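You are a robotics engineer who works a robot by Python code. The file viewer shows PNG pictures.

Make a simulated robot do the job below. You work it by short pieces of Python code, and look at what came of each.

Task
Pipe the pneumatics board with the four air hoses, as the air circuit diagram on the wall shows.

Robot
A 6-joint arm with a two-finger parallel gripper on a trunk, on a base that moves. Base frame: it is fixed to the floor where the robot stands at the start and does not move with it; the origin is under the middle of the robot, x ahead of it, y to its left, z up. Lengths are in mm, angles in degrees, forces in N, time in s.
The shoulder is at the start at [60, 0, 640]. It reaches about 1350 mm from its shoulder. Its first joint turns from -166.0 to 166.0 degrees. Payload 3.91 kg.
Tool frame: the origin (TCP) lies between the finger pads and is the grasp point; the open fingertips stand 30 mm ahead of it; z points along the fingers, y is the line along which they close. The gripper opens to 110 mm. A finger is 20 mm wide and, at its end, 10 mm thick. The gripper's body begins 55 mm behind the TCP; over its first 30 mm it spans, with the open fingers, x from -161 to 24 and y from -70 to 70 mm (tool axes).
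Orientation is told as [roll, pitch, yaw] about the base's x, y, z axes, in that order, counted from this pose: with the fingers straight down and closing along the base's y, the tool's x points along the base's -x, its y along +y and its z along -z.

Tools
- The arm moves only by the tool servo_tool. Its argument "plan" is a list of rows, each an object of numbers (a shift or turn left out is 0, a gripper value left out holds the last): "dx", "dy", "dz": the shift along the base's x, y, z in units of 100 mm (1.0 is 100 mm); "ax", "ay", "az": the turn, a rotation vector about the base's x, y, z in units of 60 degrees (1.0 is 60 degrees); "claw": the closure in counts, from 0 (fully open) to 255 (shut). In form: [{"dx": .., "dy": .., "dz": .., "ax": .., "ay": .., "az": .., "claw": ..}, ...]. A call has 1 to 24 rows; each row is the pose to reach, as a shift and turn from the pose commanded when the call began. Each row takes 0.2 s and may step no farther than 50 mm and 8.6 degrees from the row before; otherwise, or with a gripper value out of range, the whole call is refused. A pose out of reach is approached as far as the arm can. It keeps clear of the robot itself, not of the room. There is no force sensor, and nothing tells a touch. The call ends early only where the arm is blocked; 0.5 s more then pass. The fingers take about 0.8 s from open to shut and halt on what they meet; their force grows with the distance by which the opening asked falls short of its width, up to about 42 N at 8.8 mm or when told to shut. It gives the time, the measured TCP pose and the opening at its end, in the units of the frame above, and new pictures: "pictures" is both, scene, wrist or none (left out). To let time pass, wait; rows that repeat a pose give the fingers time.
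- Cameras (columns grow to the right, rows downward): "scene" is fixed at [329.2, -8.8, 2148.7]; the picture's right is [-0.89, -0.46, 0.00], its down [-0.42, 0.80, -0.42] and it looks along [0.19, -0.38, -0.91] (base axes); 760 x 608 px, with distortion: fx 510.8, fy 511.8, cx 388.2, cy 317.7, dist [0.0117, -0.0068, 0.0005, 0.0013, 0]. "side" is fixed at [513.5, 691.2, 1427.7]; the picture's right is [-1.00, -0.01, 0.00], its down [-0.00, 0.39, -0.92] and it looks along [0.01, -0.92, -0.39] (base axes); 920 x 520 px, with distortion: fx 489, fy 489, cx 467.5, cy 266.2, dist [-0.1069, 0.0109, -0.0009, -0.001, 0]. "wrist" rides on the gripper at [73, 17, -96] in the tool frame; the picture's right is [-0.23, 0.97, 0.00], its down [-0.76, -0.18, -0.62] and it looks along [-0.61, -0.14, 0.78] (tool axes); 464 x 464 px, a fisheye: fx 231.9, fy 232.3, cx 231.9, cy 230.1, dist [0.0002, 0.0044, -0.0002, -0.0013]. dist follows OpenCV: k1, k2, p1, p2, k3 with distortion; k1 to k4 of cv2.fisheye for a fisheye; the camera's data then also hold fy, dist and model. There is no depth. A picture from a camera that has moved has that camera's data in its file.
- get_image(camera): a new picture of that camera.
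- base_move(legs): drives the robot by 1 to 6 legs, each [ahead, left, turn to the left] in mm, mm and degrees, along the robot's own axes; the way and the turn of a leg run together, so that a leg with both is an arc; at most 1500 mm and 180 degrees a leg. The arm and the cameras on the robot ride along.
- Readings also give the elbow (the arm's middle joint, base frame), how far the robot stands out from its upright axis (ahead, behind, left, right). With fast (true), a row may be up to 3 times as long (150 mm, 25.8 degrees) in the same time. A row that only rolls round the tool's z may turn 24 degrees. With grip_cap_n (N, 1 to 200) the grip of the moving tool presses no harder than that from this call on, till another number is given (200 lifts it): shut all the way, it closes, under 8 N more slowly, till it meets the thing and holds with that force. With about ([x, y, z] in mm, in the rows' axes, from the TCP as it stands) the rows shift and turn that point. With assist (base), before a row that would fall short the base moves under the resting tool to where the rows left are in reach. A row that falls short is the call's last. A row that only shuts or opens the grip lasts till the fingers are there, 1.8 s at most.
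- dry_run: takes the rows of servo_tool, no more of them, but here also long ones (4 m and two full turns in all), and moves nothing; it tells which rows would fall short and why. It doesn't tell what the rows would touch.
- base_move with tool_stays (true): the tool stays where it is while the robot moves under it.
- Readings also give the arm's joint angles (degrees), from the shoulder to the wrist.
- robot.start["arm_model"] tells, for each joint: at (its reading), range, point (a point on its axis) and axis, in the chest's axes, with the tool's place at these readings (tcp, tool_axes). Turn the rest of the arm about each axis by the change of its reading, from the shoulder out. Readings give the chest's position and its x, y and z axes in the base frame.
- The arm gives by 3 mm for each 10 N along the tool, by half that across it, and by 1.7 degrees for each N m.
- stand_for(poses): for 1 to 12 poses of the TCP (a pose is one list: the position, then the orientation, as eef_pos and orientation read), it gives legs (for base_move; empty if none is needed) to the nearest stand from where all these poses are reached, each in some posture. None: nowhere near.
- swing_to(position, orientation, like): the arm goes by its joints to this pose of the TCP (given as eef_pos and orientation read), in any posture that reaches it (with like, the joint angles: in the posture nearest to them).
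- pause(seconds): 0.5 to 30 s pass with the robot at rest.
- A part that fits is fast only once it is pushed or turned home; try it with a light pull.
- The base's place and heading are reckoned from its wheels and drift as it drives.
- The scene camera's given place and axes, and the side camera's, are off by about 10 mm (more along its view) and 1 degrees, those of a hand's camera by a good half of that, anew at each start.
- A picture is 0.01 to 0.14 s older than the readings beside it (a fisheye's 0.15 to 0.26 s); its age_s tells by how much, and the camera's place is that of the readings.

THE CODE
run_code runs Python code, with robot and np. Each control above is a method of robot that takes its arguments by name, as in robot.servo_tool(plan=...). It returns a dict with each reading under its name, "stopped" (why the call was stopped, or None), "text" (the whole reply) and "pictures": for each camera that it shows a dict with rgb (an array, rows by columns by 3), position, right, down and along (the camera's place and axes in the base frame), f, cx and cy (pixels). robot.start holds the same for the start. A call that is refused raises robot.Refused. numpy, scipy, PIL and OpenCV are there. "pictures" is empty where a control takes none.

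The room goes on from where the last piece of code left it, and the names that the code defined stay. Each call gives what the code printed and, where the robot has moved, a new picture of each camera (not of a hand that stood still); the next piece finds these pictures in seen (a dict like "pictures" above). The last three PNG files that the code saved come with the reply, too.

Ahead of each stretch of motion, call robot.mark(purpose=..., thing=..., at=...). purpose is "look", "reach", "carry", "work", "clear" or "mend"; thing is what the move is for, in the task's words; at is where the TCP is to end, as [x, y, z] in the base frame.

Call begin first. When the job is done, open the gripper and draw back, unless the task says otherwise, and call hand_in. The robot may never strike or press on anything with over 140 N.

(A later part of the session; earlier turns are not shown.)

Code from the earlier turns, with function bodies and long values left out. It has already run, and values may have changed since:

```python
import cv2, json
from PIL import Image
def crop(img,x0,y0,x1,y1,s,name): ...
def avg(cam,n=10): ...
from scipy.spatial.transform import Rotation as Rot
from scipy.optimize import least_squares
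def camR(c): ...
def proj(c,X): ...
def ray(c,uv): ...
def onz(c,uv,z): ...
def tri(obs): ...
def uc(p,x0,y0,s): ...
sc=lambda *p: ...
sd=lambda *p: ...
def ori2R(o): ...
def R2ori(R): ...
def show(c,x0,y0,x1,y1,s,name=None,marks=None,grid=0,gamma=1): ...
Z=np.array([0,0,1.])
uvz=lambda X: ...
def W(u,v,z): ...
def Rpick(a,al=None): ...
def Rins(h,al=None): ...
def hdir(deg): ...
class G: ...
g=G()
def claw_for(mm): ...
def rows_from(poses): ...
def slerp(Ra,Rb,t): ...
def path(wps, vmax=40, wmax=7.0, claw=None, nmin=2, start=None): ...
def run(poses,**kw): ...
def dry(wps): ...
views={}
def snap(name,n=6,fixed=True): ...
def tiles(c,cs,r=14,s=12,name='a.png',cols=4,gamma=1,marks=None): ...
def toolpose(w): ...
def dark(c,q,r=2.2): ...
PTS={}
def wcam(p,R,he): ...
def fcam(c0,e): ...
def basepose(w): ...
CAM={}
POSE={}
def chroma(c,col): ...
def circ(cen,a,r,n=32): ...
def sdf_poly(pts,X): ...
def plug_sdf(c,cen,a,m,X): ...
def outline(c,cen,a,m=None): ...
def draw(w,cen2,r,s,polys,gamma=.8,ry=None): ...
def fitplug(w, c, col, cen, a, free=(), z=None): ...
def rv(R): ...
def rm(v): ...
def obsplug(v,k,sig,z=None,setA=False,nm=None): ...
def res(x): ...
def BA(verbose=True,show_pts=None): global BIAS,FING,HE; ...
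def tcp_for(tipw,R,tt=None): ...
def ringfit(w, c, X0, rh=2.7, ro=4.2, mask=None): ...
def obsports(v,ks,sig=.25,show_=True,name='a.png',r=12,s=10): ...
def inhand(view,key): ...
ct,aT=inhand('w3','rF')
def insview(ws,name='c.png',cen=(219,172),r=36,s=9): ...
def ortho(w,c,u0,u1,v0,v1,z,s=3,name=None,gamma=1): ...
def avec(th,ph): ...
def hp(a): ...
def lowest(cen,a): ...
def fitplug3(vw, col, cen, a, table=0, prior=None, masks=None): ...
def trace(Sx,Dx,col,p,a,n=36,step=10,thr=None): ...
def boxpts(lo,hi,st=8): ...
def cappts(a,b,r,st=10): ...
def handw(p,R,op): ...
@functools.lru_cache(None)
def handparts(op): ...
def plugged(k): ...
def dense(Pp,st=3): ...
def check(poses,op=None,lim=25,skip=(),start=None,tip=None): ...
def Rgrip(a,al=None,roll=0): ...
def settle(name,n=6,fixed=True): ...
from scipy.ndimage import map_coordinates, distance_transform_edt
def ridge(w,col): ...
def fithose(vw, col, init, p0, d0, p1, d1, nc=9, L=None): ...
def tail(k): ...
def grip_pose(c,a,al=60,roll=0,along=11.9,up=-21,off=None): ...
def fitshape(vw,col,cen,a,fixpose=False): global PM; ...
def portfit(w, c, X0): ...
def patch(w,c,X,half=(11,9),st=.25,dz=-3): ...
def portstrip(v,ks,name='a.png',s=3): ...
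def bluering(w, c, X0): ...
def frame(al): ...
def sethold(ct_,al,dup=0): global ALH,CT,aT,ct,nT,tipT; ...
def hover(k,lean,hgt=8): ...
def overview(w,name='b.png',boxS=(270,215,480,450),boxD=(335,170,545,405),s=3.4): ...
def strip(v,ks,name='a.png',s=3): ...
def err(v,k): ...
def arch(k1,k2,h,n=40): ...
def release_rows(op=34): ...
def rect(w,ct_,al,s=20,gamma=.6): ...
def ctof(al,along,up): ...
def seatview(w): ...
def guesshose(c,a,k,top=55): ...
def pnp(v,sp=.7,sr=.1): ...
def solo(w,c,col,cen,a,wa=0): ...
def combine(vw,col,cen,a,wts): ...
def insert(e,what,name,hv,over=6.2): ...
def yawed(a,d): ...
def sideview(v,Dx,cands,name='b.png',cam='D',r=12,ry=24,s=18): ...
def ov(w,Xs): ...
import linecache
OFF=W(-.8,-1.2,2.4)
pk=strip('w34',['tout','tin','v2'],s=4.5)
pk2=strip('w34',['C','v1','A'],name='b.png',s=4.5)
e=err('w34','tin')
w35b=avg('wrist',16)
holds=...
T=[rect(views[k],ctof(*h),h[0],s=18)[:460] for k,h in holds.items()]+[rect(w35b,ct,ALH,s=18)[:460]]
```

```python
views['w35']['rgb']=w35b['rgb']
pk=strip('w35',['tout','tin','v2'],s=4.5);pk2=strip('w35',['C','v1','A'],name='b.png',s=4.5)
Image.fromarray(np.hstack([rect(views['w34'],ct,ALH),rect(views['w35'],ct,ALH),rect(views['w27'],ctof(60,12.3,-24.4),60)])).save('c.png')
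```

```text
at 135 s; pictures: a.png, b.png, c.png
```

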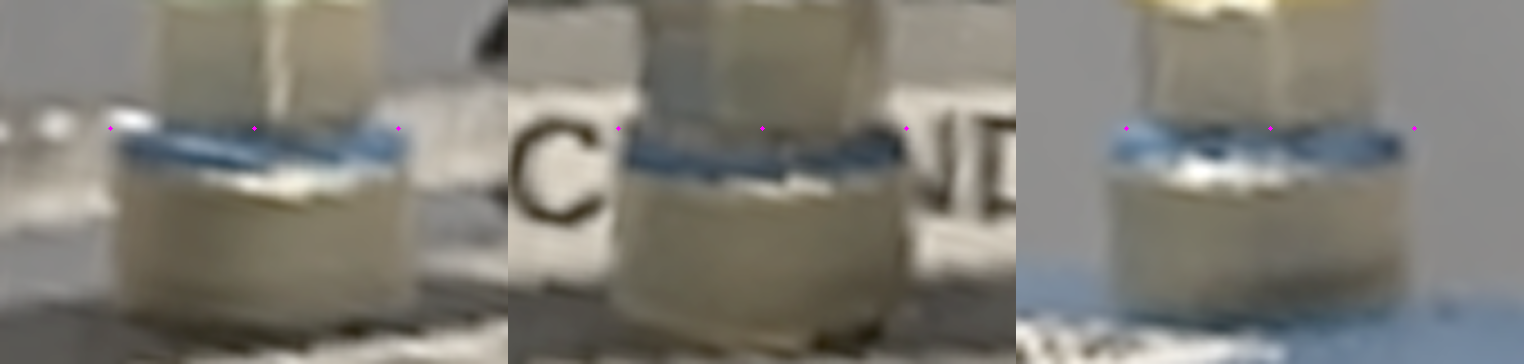

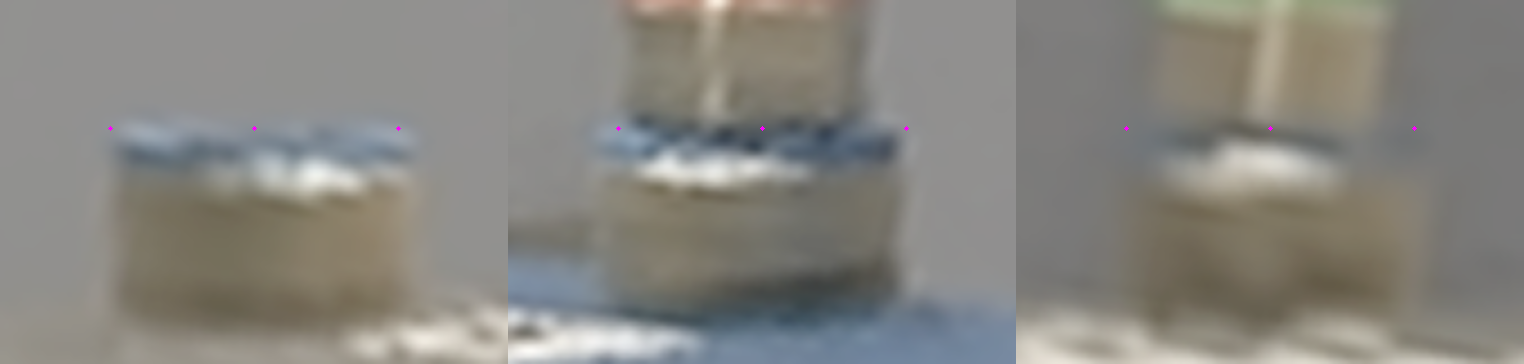

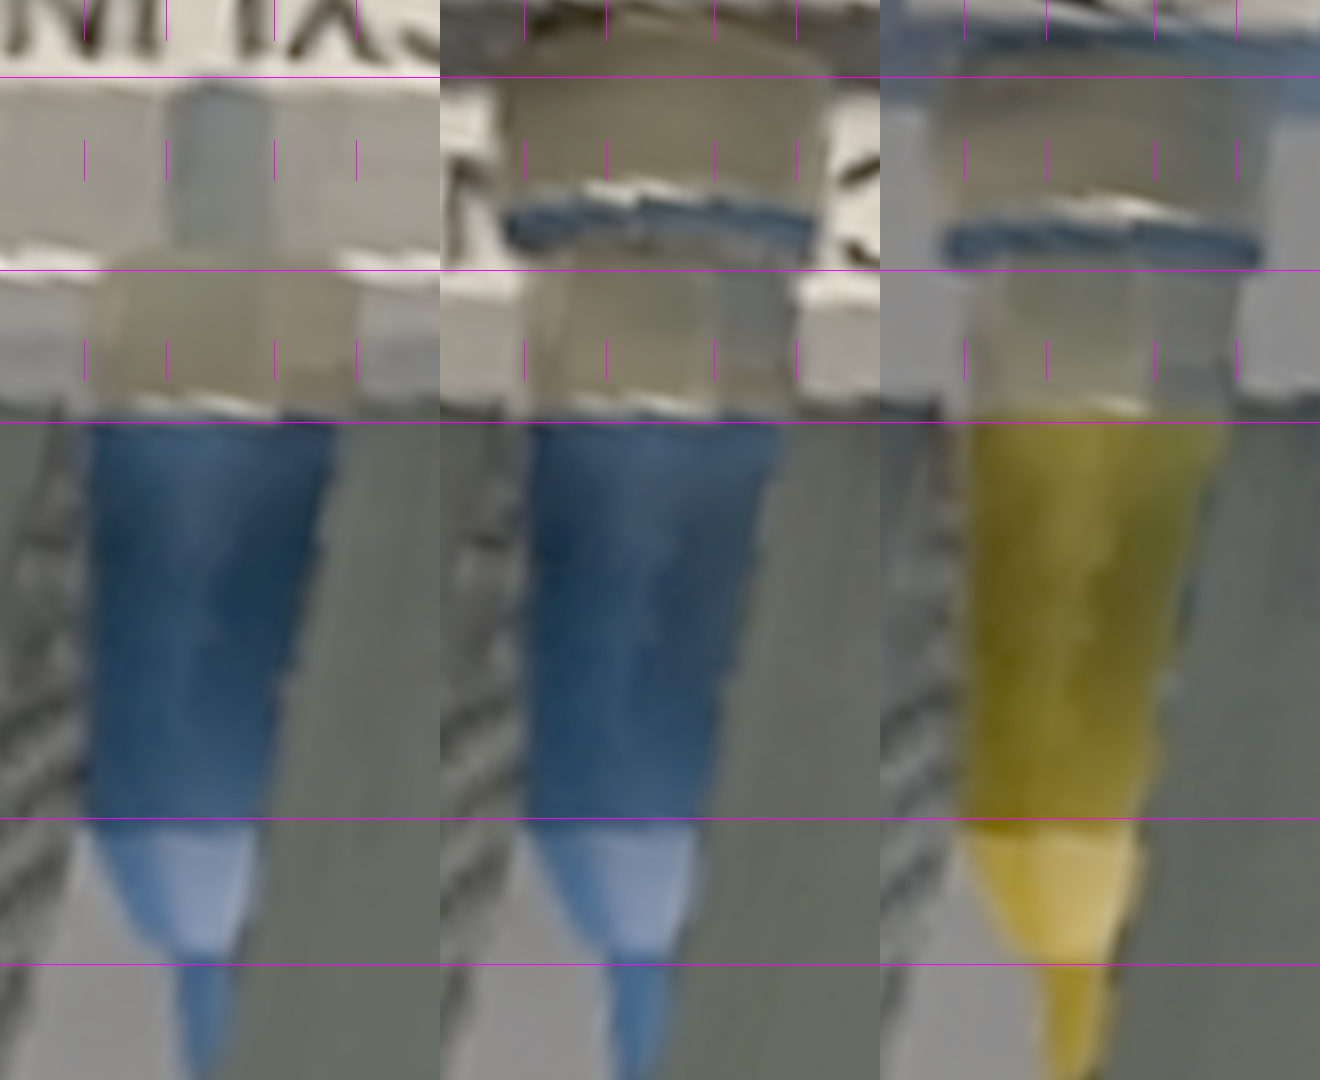

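```python
pk('tout',264,130);pk('tin',763,132,.2);pk('v2',1258,127);pk2('C',263,129,.4);pk2('v1',748,126,.3);pk2('A',1274,130,.4)
pnp('w35');e2=err('w35','tin')
p,R=POSE['w35'];print('nut face - port',uvz(p+R@(ct+17.5*aT)-PTS['tin']))
for v,k,h in (('w27','v2',(60,12.3,-24.4)),('w9','v1',(60.2,11.85,-24.4))):
    p,R=POSE[v];a_,n_=frame(h[0]);print(v,uvz(p+R@(ctof(*h)+17.5*a_)-PTS[k]),uvz(R@a_),uvz(p-views[v]['pc']))
for i,(p,R,r) in enumerate(g.log): 
    d=np.array(r['eef_pos'])-p
    if abs(d[2]-2.5)>1.9: print(i,r['clock'],uvz(p).round(1),uvz(d).round(1),Rot.from_matrix(ori2R(r['orientation'])@R.T).as_rotvec(degrees=True).round(2))
```

```text
tout 0.56 -0.11
tin 0.06 -0.22
v2 -0.67 0.06
C 0.5 -0.06
v1 -0.78 0.11
A 0.22 -0.11
pnp [-0.    0.93  0.02] [-0.04 -0.   -0.02] [ 0.05 -0.07  0.02  0.12 -0.14 -0.07 -0.2  -0.06 -0.06 -0.08  0.4   0.02]
tip-port uvz [ 0.16  0.1  -8.83] in hand: depth 0.2 side -0.1 axis [ 0.01 -0.01 -1.  ] true-cmd [-0.49 -0.1  -0.35] port px res [0.02 0.12]
nut face - port [0.08 0.22 0.77]
w27 [-0.08  0.34 -0.  ] [ 0.   -0.01 -1.  ] [-0.55 -0.1  -1.61]
w9 [-0.05 -0.13 -0.61] [ 0. -0. -1.] [-0.57 -1.21  0.04]
5 22.5 [240.5 767.4 947.4] [-0.6 -1.6  5. ] [-0.39 -0.4  -0.08]
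6 23.9 [240.5 767.4 942.4] [-0.8 -1.9  8.9] [-0.47 -0.69  0.12]
7 25.1 [240.5 767.4 937.9] [-0.7 -1.7  8. ] [-0.47 -0.69  0.12]
8 26.4 [240.5 767.4 946.1] [-0.7 -1.2  0.1] [-0.21  0.17 -0.07]
14 38.5 [ 61.5 784.2 952.9] [-1.3 -1.2  4.6] [-0.28 -0.43  0.33]
15 39.4 [ 61.5 784.2 943. ] [-2.9 -1.   6.8] [-0.5  -0.64  0.13]
16 40.2 [ 61.5 784.2 951.2] [-2.6 -0.4 -1. ] [0.32 0.24 0.25]
21 53.6 [500.  757.  955.7] [-1.  -2.4 -0.3] [-0.25 -0.13  0.11]
23 56.2 [499.6 757.6 936.8] [-0.5 -1.2  8.7] [-0.55 -0.77 -0.06]
24 57.1 [499.6 757.6 935.3] [-1.1 -1.5  7.1] [-0.34 -0.42  0.11]
25 58.4 [499.6 757.6 944.6] [-0.7 -0.9 -0.6] [ 0.18  0.57 -0.04]
31 72.6 [360.9 873.8 958.5] [-1.  -1.2  4.5] [-0.21 -0.48 -0.01]
32 73.7 [360.9 873.8 947.2] [-0.8 -3.1  7.1] [-0.1  -0.49  0.17]
33 74.6 [360.9 873.8 956.7] [-1.4 -0.9 -0.4] [0.21 0.38 0.13]
35 81.1 [169.5 580.4 888.3] [ 0.7 -1.7  4.5] [-0.02 -0.08  0.31]
39 92.2 [300.9 767.4 939.3] [-0.8 -1.5  6.5] [-0.42 -0.87  0.15]
40 93.0 [300.9 767.4 948.8] [-0.6 -0.9 -2.5] [0.13 0.29 0.33]
48 113.7 [522.4 876.8 952.8] [-1.  -1.4  7.3] [ 0.26 -0.76  0.17]
49 114.7 [522.4 876.8 962.3] [-2.  -0.3 -1.1] [0.27 0.43 0.26]
54 132.3 [412.8 757.  943.5] [ 0.2 -1.1  4.7] [-0.36 -0.02 -0.15]
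55 133.1 [412.8 757.  932.2] [ 0.5 -1.   7.9] [-0.43 -0.31 -0.15]
56 134.0 [412.8 757.  941.7] [-0.3  0.1 -1.1] [-0.09  0.74  0.03]
at 135 s; pictures: none, as the robot has not moved
```

```python
pH=g.p-3.3*Z
robot.mark(purpose='work',thing='blue air hose plug into throttle IN',at=(pH+OFF).tolist())
run([(pH-2*Z,g.R,None),(pH-5.5*Z,g.R,None),(pH-7.6*Z,g.R,None)])
w=settle('w36',n=12,fixed=False);w['contact']=True
Image.fromarray(np.hstack([rect(views['w27'],ctof(60,12.3,-24.4),60,s=18)[:500],rect(views['w35'],ct,ALH,s=18)[:500],rect(w,ct,ALH,s=18)[:500]])).save('a.png')
```

```text
t 135.7 uvz [412.29 755.29 941.2 ] meas-cmd [-0.46 -1.68 10.39] [-0.83 -0.53 -0.46] open 12.0 j [57.8, 10.8, 0.0, 102.1, 71.5, 39.5, -92.3]  
w36 cam in tool [ 74.44  17.62 -95.18] cam in cmd tool [  67.52   18.08 -100.73] rot [-0.18  0.01 -0.16]
  eef [412.48 755.35 941.2 ] eef-cmd [-0.27 -1.62 10.39] cam-cmd [-0.54 -1.69  8.8 ] open 12.0
at 136 s; pictures: scene, wrist, side, a.png
```

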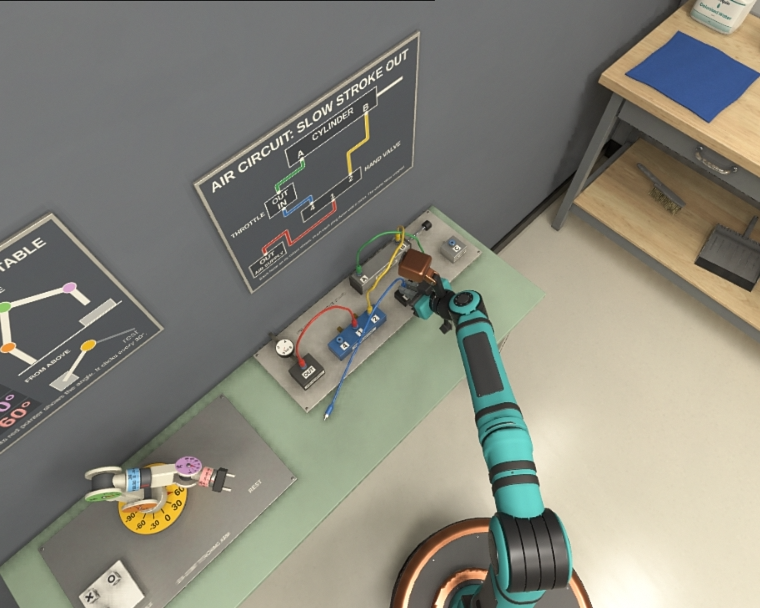

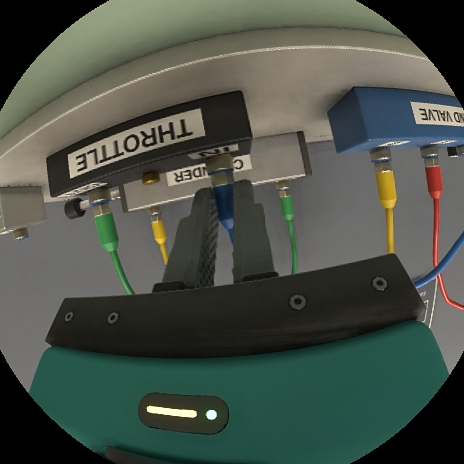

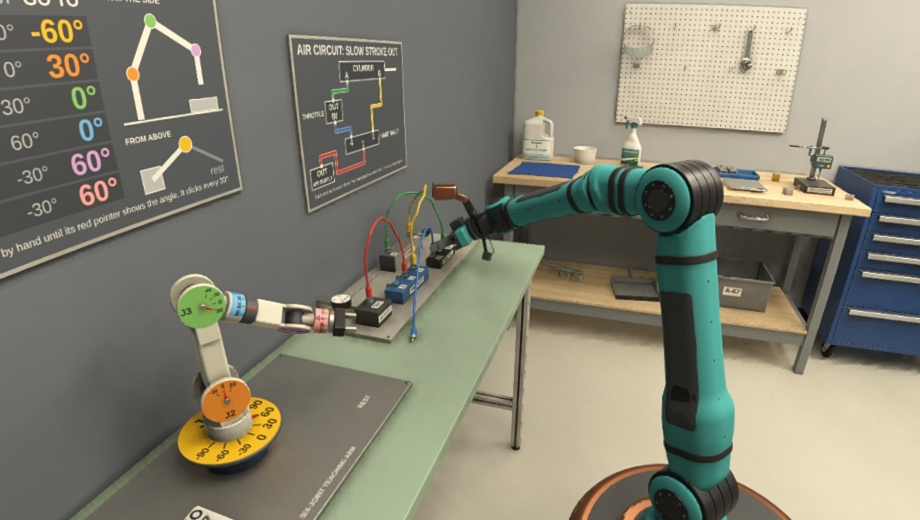

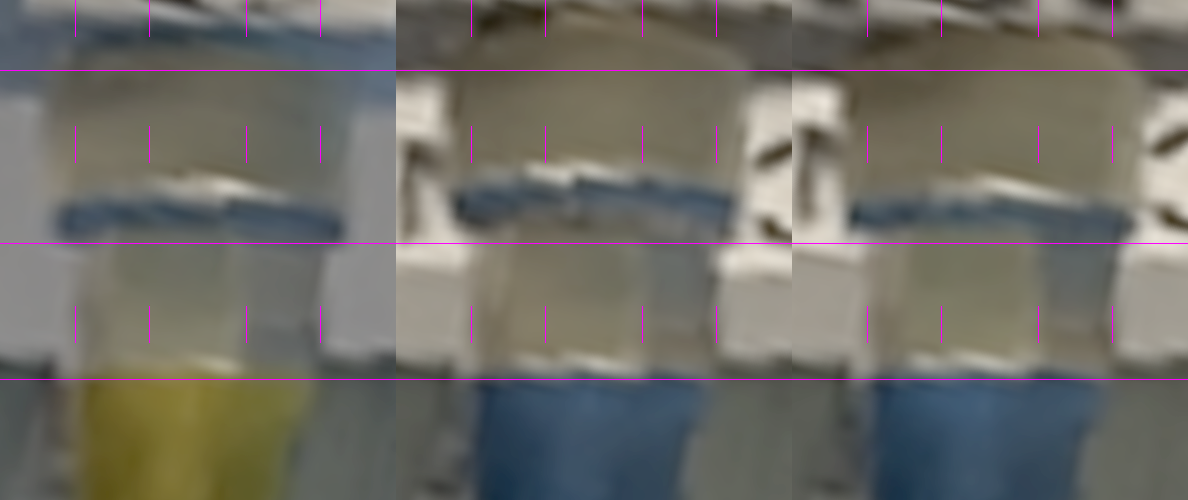

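```python
run([(pH-.5*Z,g.R,None),(pH+3.5*Z,g.R,None)])
w=settle('w37',n=12);w['contact']=True
Image.fromarray(np.hstack([rect(views['w27'],ctof(60,12.3,-24.4),60,s=18)[:500],rect(views['w35'],ct,ALH,s=18)[:500],rect(views['w36'],ct,ALH,s=18)[:500],rect(w,ct,ALH,s=18)[:500]])).save('a.png')
S2=avg('scene',10);D2=avg('side',10)
Image.fromarray(np.hstack([show(S2,305,385,350,435,14),show(D2,390,305,435,355,14)])).save('b.png')
```

```text
t 137.1 uvz [411.67 755.93 940.3 ] meas-cmd [-1.08 -1.03 -1.61] [0.06 0.91 0.  ] open 12.0 j [57.7, 10.9, 0.0, 101.3, 68.2, 40.1, -89.0]  
w37 cam in tool [ 71.48  17.33 -96.  ] cam in cmd tool [ 72.48  16.34 -96.32] rot [-0.23  0.09  0.01]
  eef [413.71 756.47 939.4 ] eef-cmd [ 0.95 -0.5  -2.51] cam-cmd [ 0.74  0.21 -0.93] open 12.0
at 138 s; pictures: scene, wrist, side, a.png, b.png
```

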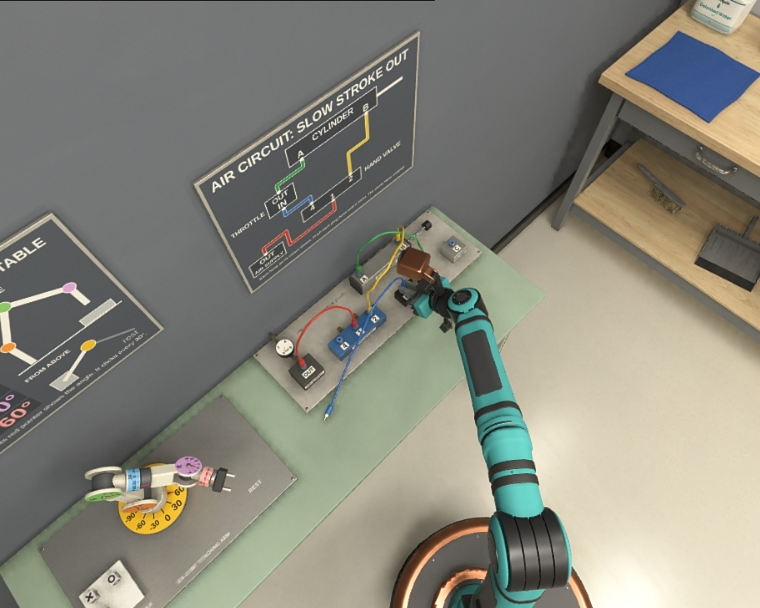

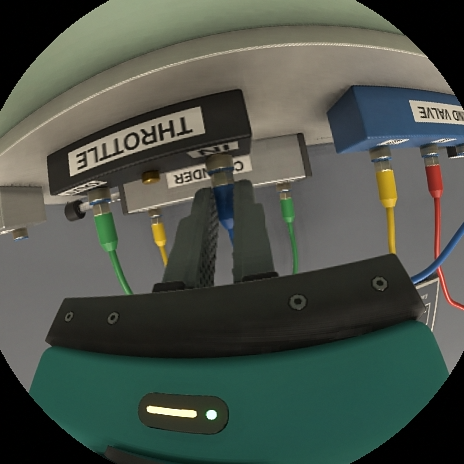

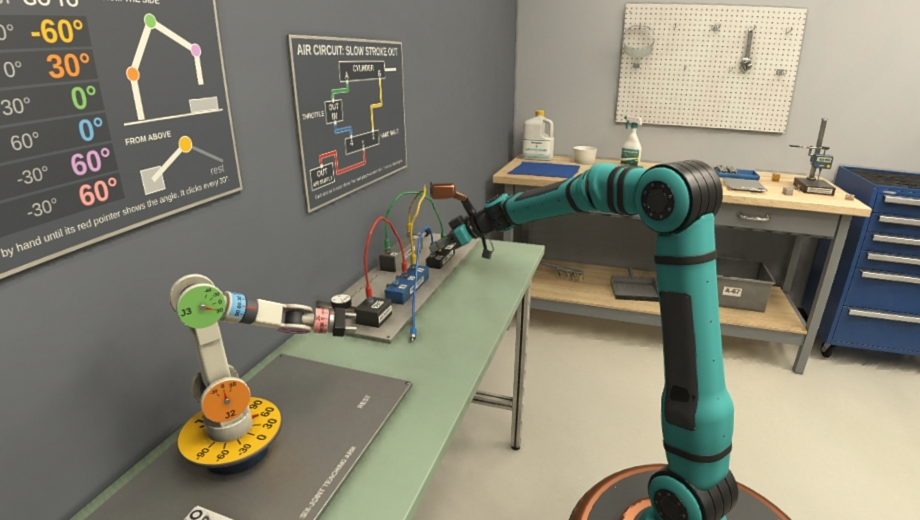

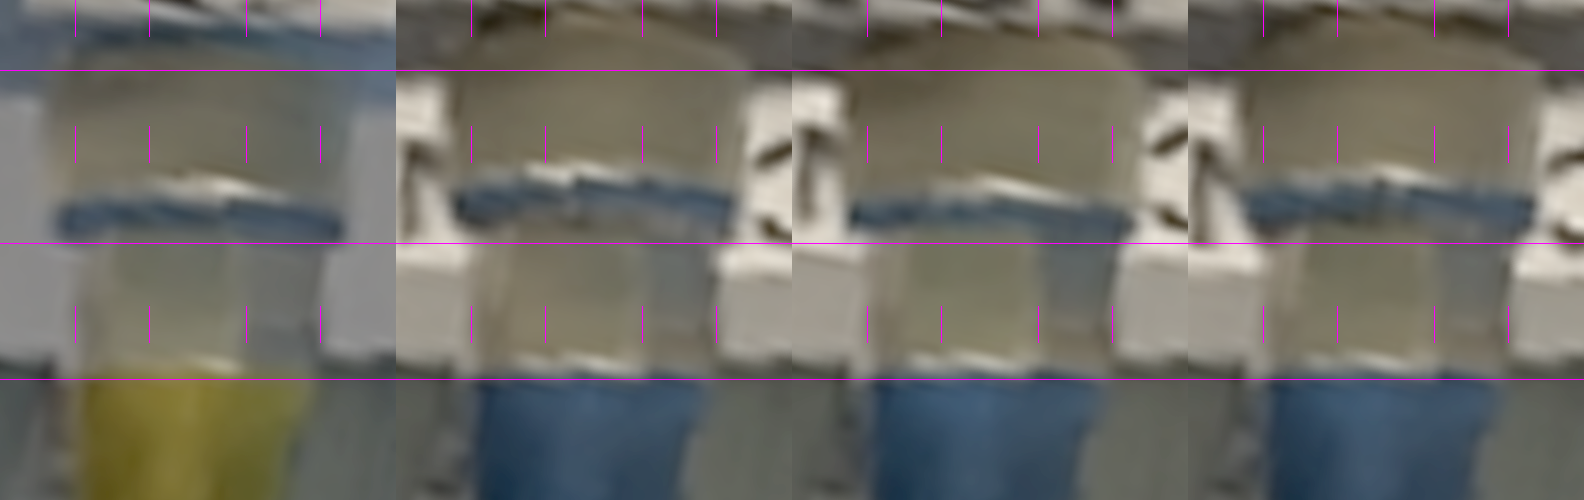

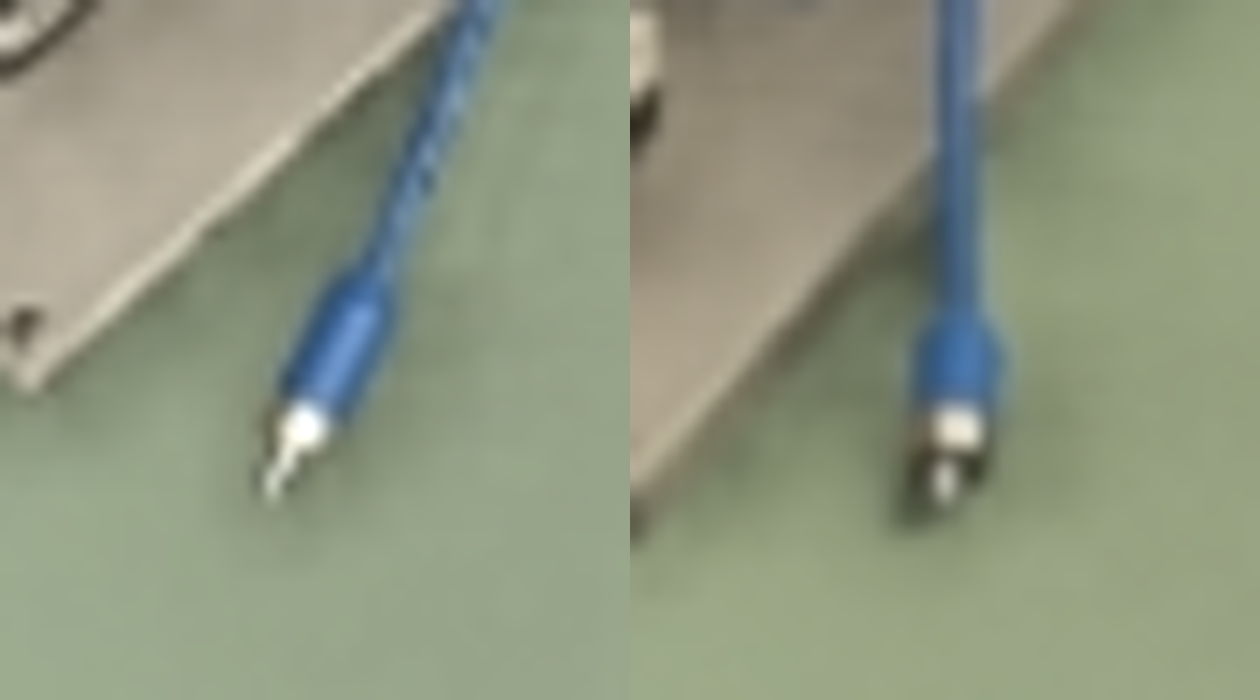

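```python
g.last=robot.pause(seconds=1.5);w38=avg('wrist',16)
def prof(w,ct_,al,xs=(-2,3)):
    im=rect(w,ct_,al,s=20,gamma=1).astype(float);return im
def tall(w,c,k,s=4):
    im,e=patch(w,c,PTS[k]+Z*8,half=(11,16));im=(255*(im/255.)**.65).astype(np.uint8);return cv2.resize(im[::-1],None,fx=s,fy=s,interpolation=cv2.INTER_CUBIC)
Image.fromarray(np.hstack([tall(w38,CAM['w35'],k) for k in ('tout','tin','v2','v1')])).save('b.png')
Image.fromarray(np.hstack([rect(views['w36'],ct,ALH,s=22)[100:560],rect(views['w37'],ct,ALH,s=22)[100:560],rect(w38,ct,ALH,s=22)[100:560]])).save('a.png')
def shift(a,b,box):
    x0,y0,x1,y1=box;A=cv2.cvtColor(a['rgb'],cv2.COLOR_RGB2GRAY).astype(np.float32);Bq=cv2.cvtColor(b['rgb'],cv2.COLOR_RGB2GRAY).astype(np.float32)
    ys,xs=np.mgrid[y0:y1,x0:x1];f=lambda d:(map_coordinates(Bq,[ys+d[1],xs+d[0]],order=3)*d[2]-A[y0:y1,x0:x1]).ravel()
    return least_squares(f,[0.1,0.1,1.]).x.round(2)
for nm,a in (('w35',views['w35']),('w36',views['w36']),('w37',views['w37'])):
    print(nm,'IN label',shift(a,w38,(186,143,240,158)),'port',shift(a,w38,(205,156,234,173)),'barrel edge',shift(a,w38,(214,178,233,192)))
```

```text
w35 IN label [0.15 0.11 0.99] port [0.12 0.11 1.01] barrel edge [0.1  0.08 1.03]
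w36 IN label [0.15 0.03 0.8 ] port [-0.02 -0.89  1.01] barrel edge [0.09 0.1  1.05]
w37 IN label [-0.07 -0.21  0.97] port [0.1  0.09 0.98] barrel edge [0.08 0.01 1.01]
at 139 s; pictures: scene, wrist, side, b.png, a.png
```

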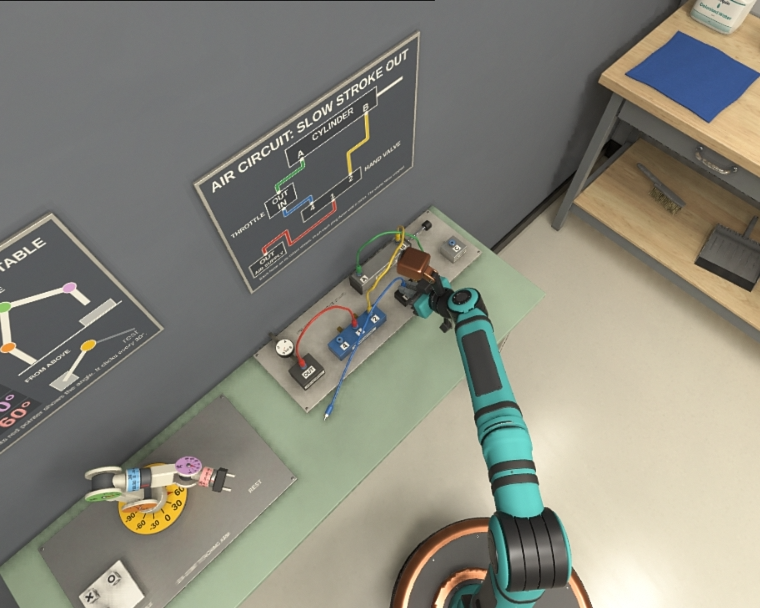

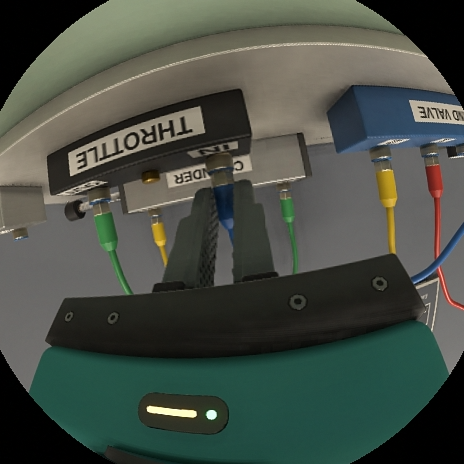

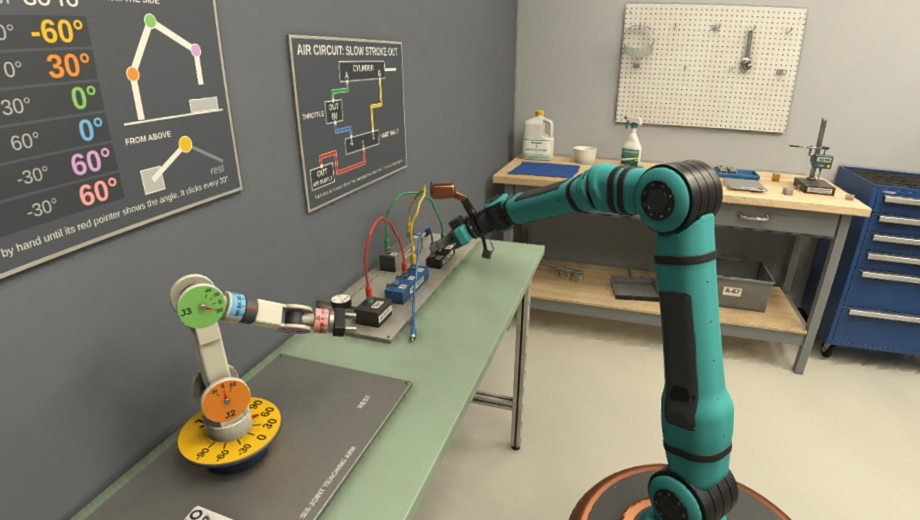

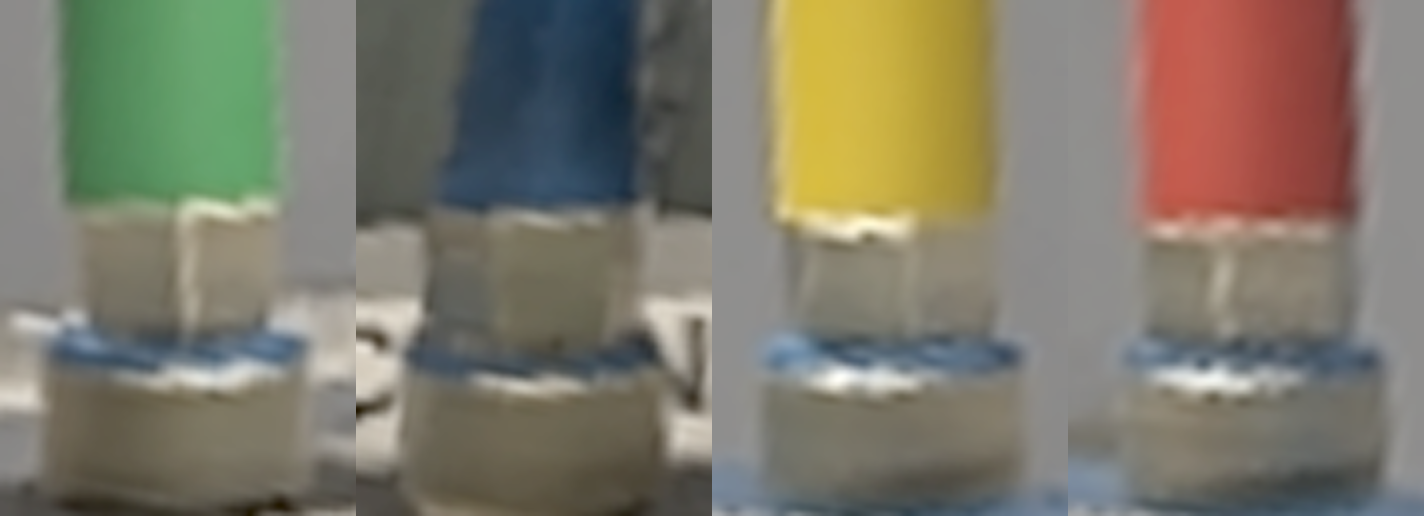

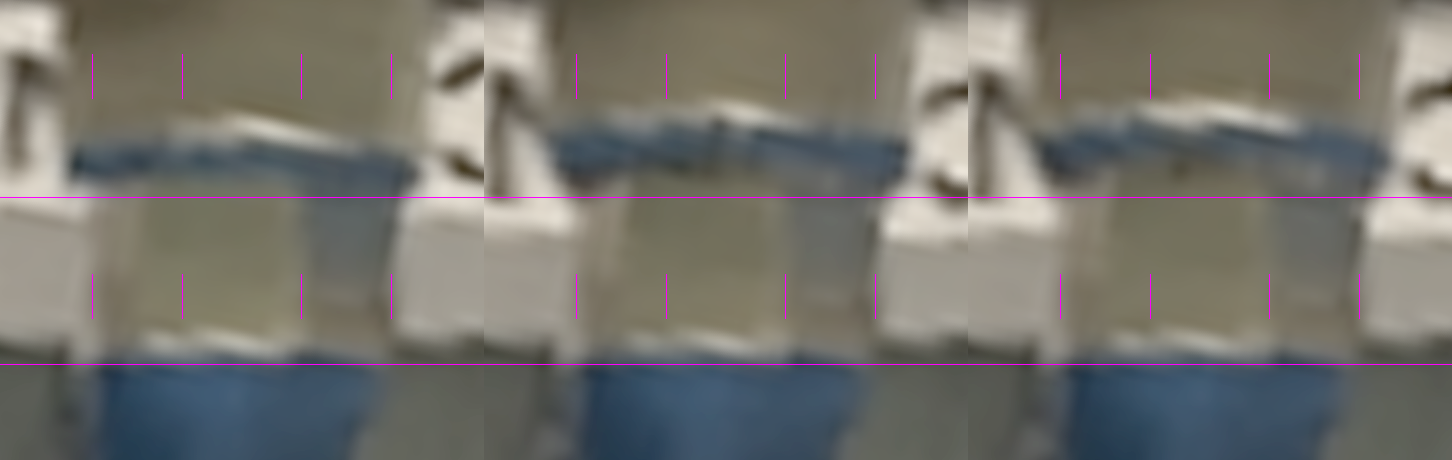

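```python
L=[('w31','tout'),('w32','tout'),('w34','tout'),('w35','tout'),('w26','v1'),('w27','v1'),('w34','v2'),('w35','v2'),('w35','tin'),('w36','tin'),('w19','tout'),('w18','tout'),('w27','v2'),('w9','v1'),('w32','B'),('w24','A')]
T=[]
for v,k in L:
    t=np.ascontiguousarray(tall(views[v],CAM[v],k,s=4)[100:]);d=CAM[v]['position']-PTS[k]
    cv2.putText(t,f"{v} {k} {np.hypot(d[0],d[1]):.0f} el{np.degrees(np.arctan2(d[2],np.hypot(d[0],d[1]))):.0f}",(5,25),0,.7,(255,255,0),2);T.append(t)
Image.fromarray(np.vstack([np.hstack(T[:4]),np.hstack(T[4:8])])).save('a.png');Image.fromarray(np.vstack([np.hstack(T[8:12]),np.hstack(T[12:])])).save('b.png')
```

```text
at 139 s; pictures: a.png, b.png
```

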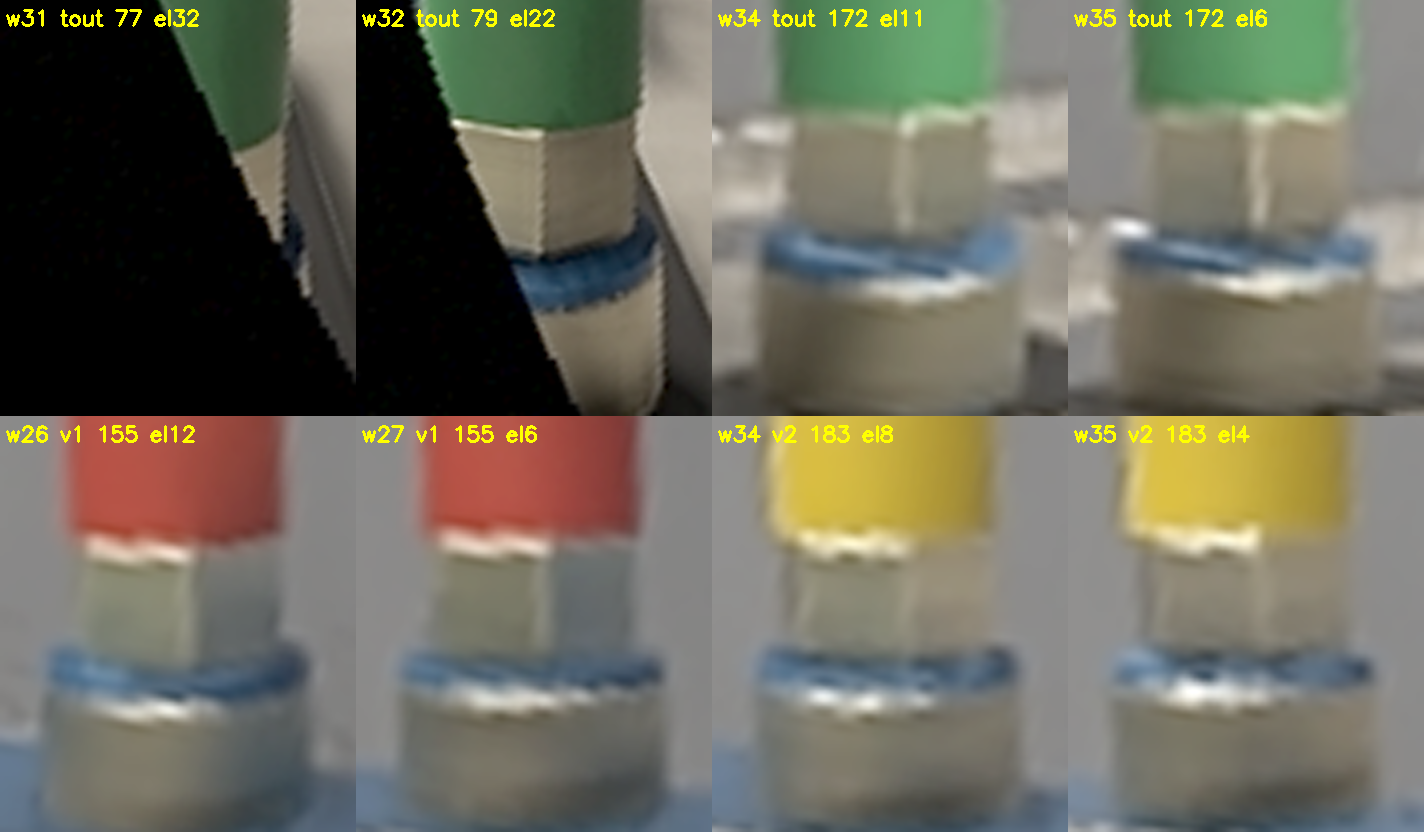

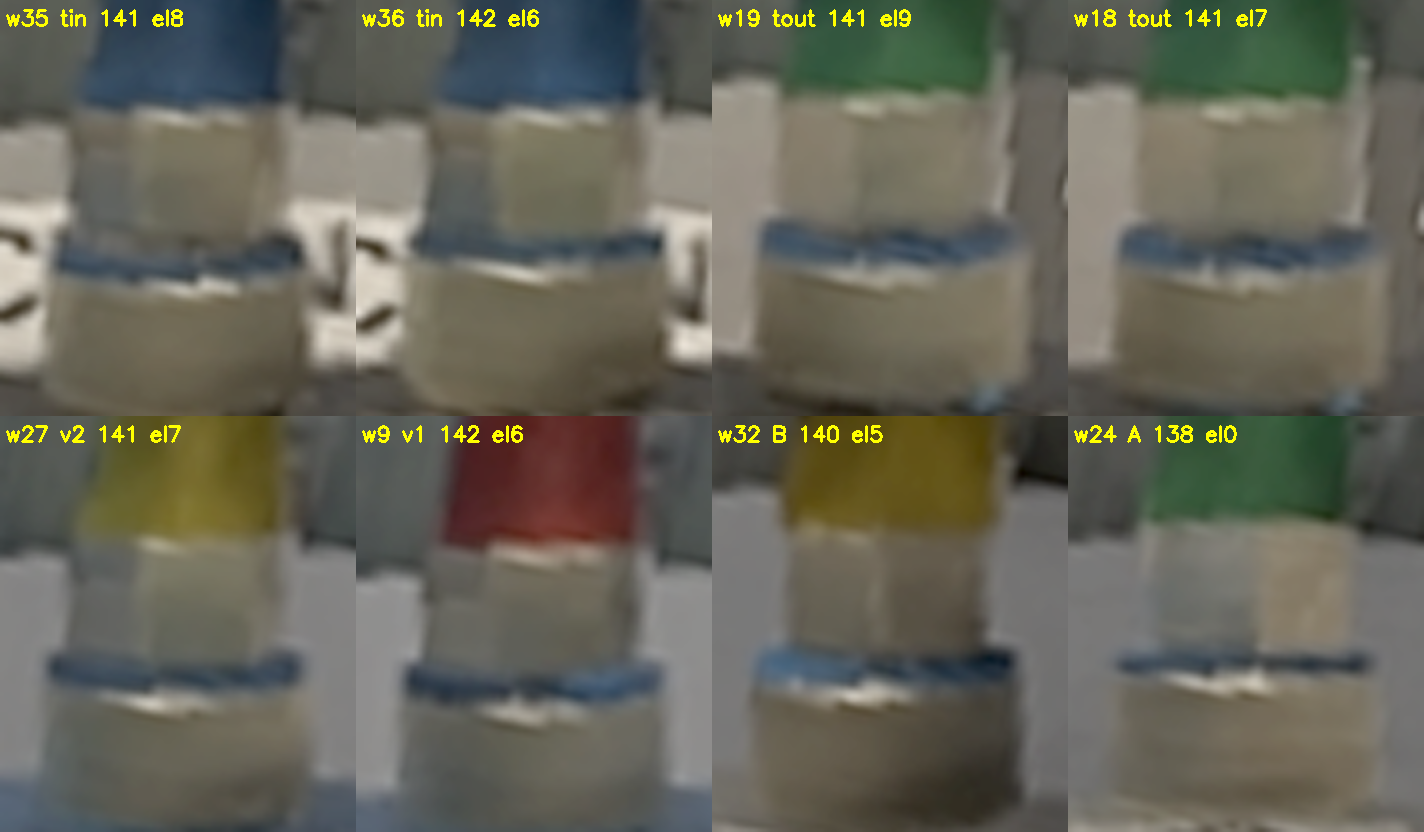

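```python
robot.mark(purpose='work',thing='blue air hose plug in throttle IN, light pull',at=(pH+OFF).tolist())
run([(pH+4.9*Z,g.R,None)])
w=settle('w39',n=14,fixed=False);w['contact']=True
Image.fromarray(np.hstack([rect(x,ct,ALH,s=22)[100:560] for x in (views['w36'],w38,w)])).save('a.png')
for nm,a in (('w35',views['w35']),('w36',views['w36']),('w38',w38)):
    print(nm,'port',shift(a,w,(205,156,234,173)),'barrel edge',shift(a,w,(214,178,233,192)))
for a,b in (('w8','w9'),('w18','w19')): print(a,b,'port',shift(views[a],views[b],(205,154,234,171)),'barrel edge',shift(views[a],views[b],(214,176,233,192)))
```

```text
t 139.6 uvz [413.71 756.47 939.5 ] meas-cmd [ 0.95 -0.5  -3.81] [0.01 0.92 0.01] open 12.0 j [57.7, 10.8, 0.0, 101.3, 68.2, 40.0, -89.0]  
w39 cam in tool [ 73.63  17.86 -95.47] cam in cmd tool [ 72.59  17.03 -96.91] rot [-0.05  0.16 -0.08]
  eef [413.58 756.53 943.1 ] eef-cmd [ 0.82 -0.43 -0.21] cam-cmd [-0.04 -0.42 -0.65] open 12.0
w35 port [ 0.03 -0.13  0.92] barrel edge [ 0.04 -0.01  0.99]
w36 port [0.07 0.12 0.89] barrel edge [0.14 0.04 1.02]
w38 port [-0.01 -0.33  0.9 ] barrel edge [0.07 0.05 0.97]
w8 w9 port [0.11 0.08 0.96] barrel edge [0.06 0.02 0.94]
w18 w19 port [0.11 0.09 0.98] barrel edge [0.1  0.09 1.01]
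at 140 s; pictures: scene, wrist, side, a.png
```

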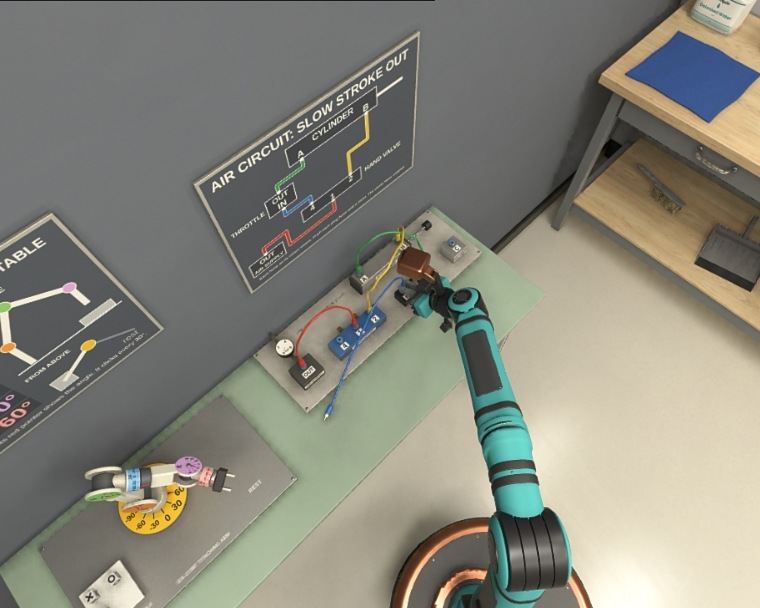

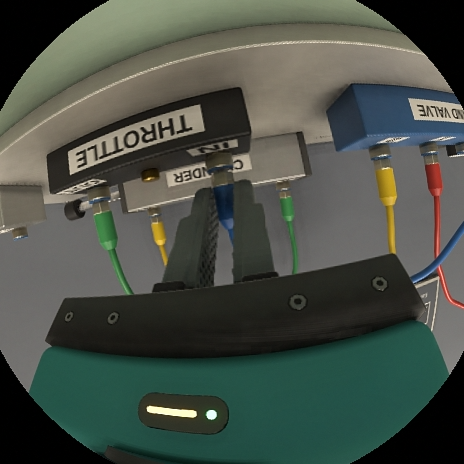

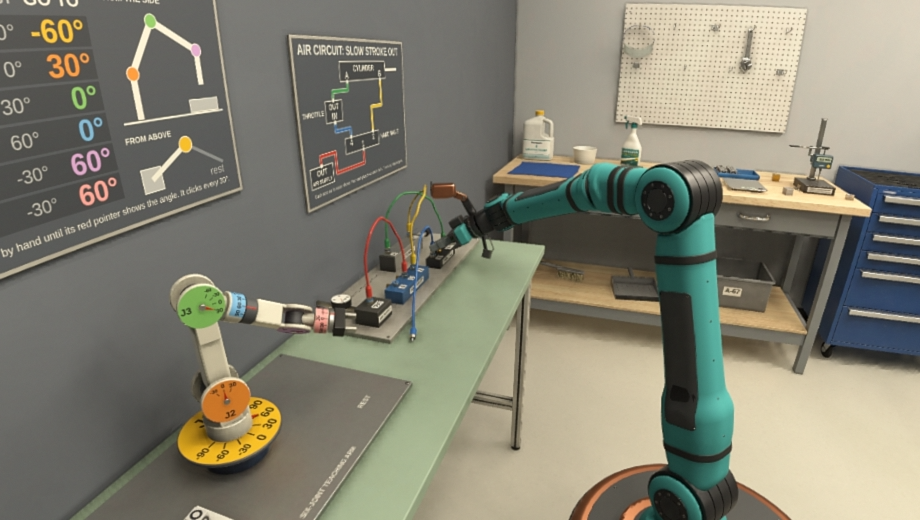

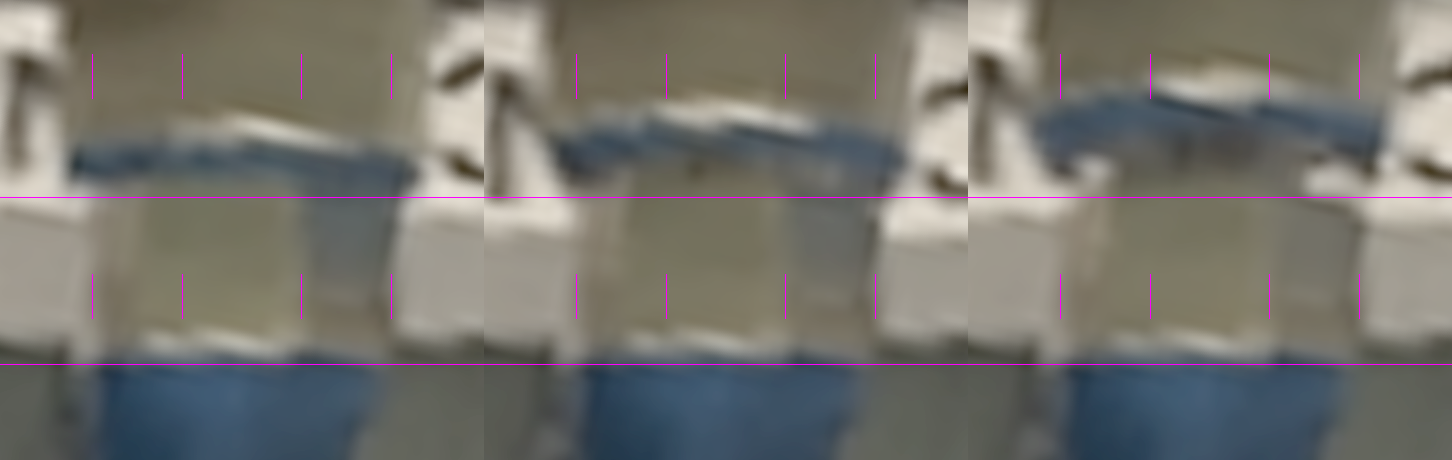

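```python
def gap(w,ct_=None,al=None,col='b'):
    im=rect(w,ct if ct_ is None else ct_,al or ALH,s=20,gamma=1) if False else None
    a_,n_=frame(al or ALH);c0=ct if ct_ is None else ct_
    xs,ys=np.meshgrid(np.arange(-3.5,3.6,.25),np.arange(4,30,.05))
    q=proj(wcam(np.zeros(3),np.eye(3),HE),(c0+xs[...,None]*np.array([0,1,0])+ys[...,None]*a_).reshape(-1,3))
    y=ys[:,0];P=lambda ch:map_coordinates(ch,[q[:,1],q[:,0]],order=3).reshape(xs.shape).mean(1)
    pb=P(chroma(w,'b'));pc=P(chroma(w,col))
    hi=np.median(pc[y<7]);lo=np.median(pc[(y>13)&(y<15)]);yb=y[np.argmax(pc<(hi+lo)/2)]
    m=y>yb+6;i=np.argmax(np.where(m,pb,-9));lo=pb[min(i+60,len(y)-1)];j=i+np.argmax(pb[i:]<(pb[i]+lo)/2)
    return round(yb,2),round(y[j]-yb,2)
for k in ('w35','w36','w37','w39'): print(k,gap(views[k]))
for k,h,c in (('w8',(60.2,11.85,-24.4),'r'),('w9',(60.2,11.85,-24.4),'r'),('w7',(60.2,11.85,-24.4),'r'),('w27',(60,12.3,-24.4),'y'),('w14',(63.9,10.06,-19.66),'r')): print(k,gap(views[k],ctof(*h),h[0],c))
robot.mark(purpose='work',thing='blue air hose plug into throttle IN',at=(pH+OFF).tolist())
for i,d in enumerate((2.2,5.2,8.2,11)):
    run([(pH-d*Z,g.R,None)]);w=settle('w40_%d'%i,n=10,fixed=False);w['contact']=True;print('   press',d,'gap',gap(w))
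Image.fromarray(np.hstack([rect(views['w40_%d'%i],ct,ALH,s=18)[:500] for i in range(4)])).save('a.png')
```

```text
w35 (np.float64(10.05), np.float64(11.1))
w36 (np.float64(10.2), np.float64(9.85))
w37 (np.float64(10.2), np.float64(10.65))
w39 (np.float64(10.2), np.float64(12.0))
w8 (np.float64(9.85), np.float64(9.7))
w9 (np.float64(9.85), np.float64(9.8))
w7 (np.float64(9.85), np.float64(14.3))
w27 (np.float64(10.25), np.float64(9.7))
w14 (np.float64(9.8), np.float64(10.0))
t 140.7 uvz [413.02 754.99 942.4 ] meas-cmd [ 0.26 -1.97  6.19] [-0.29 -0.14  0.03] open 12.0 j [57.9, 10.9, 0.0, 101.7, 70.4, 40.1, -91.0]  
w40_0 cam in tool [ 73.22  15.7  -94.38] cam in cmd tool [ 69.58  15.89 -98.69] rot [0.15 0.05 0.04]
  eef [413.05 754.9  942.4 ] eef-cmd [ 0.29 -2.07  6.19] cam-cmd [ 1.01 -0.68  5.37] open 12.0
   press 2.2 gap (np.float64(10.2), np.float64(12.05))
t 141.8 uvz [413.01 754.68 942.1 ] meas-cmd [ 0.26 -2.29  8.89] [-0.45 -0.61 -0.16] open 12.0 j [57.9, 10.9, 0.0, 101.9, 71.2, 40.0, -91.8]  
w40_1 cam in tool [ 74.17  14.2  -96.57] cam in cmd tool [ 68.5   15.58 -99.83] rot [0.07 0.11 0.01]
  eef [411.65 756.66 941.3 ] eef-cmd [-1.1  -0.31  8.09] cam-cmd [ 1.46 -1.21  7.65] open 12.0
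   press 5.2 gap (np.float64(10.2), np.float64(11.3))
t 143.0 uvz [412.52 755.89 940.3 ] meas-cmd [-0.23 -1.08 10.09] [-0.57 -0.69 -0.14] open 12.0 j [57.9, 10.9, 0.0, 102.0, 71.6, 39.8, -92.2]  
w40_2 cam in tool [ 74.56  15.54 -95.31] cam in cmd tool [  67.76   16.01 -100.14] rot [0.06 0.09 0.04]
  eef [412.52 755.89 940.3 ] eef-cmd [-0.23 -1.08 10.09] cam-cmd [ 0.92 -1.16  8.65] open 12.0
   press 8.2 gap (np.float64(10.2), np.float64(9.85))
t 144.0 uvz [412.46 755.76 940.2 ] meas-cmd [-0.3  -1.21 12.79] [-0.66 -0.87 -0.12] open 12.0 j [57.9, 11.0, 0.0, 102.1, 72.1, 39.8, -92.7]  
w40_3 cam in tool [ 73.28  16.29 -96.18] cam in cmd tool [  64.71   17.01 -102.05] rot [ 0.01  0.02 -0.04]
  eef [412.46 755.76 940.2 ] eef-cmd [-0.3  -1.21 12.79] cam-cmd [ 0.3  -1.46 12.73] open 12.0
   press 11 gap (np.float64(10.2), np.float64(9.8))
at 144 s; pictures: scene, wrist, side, a.png
```

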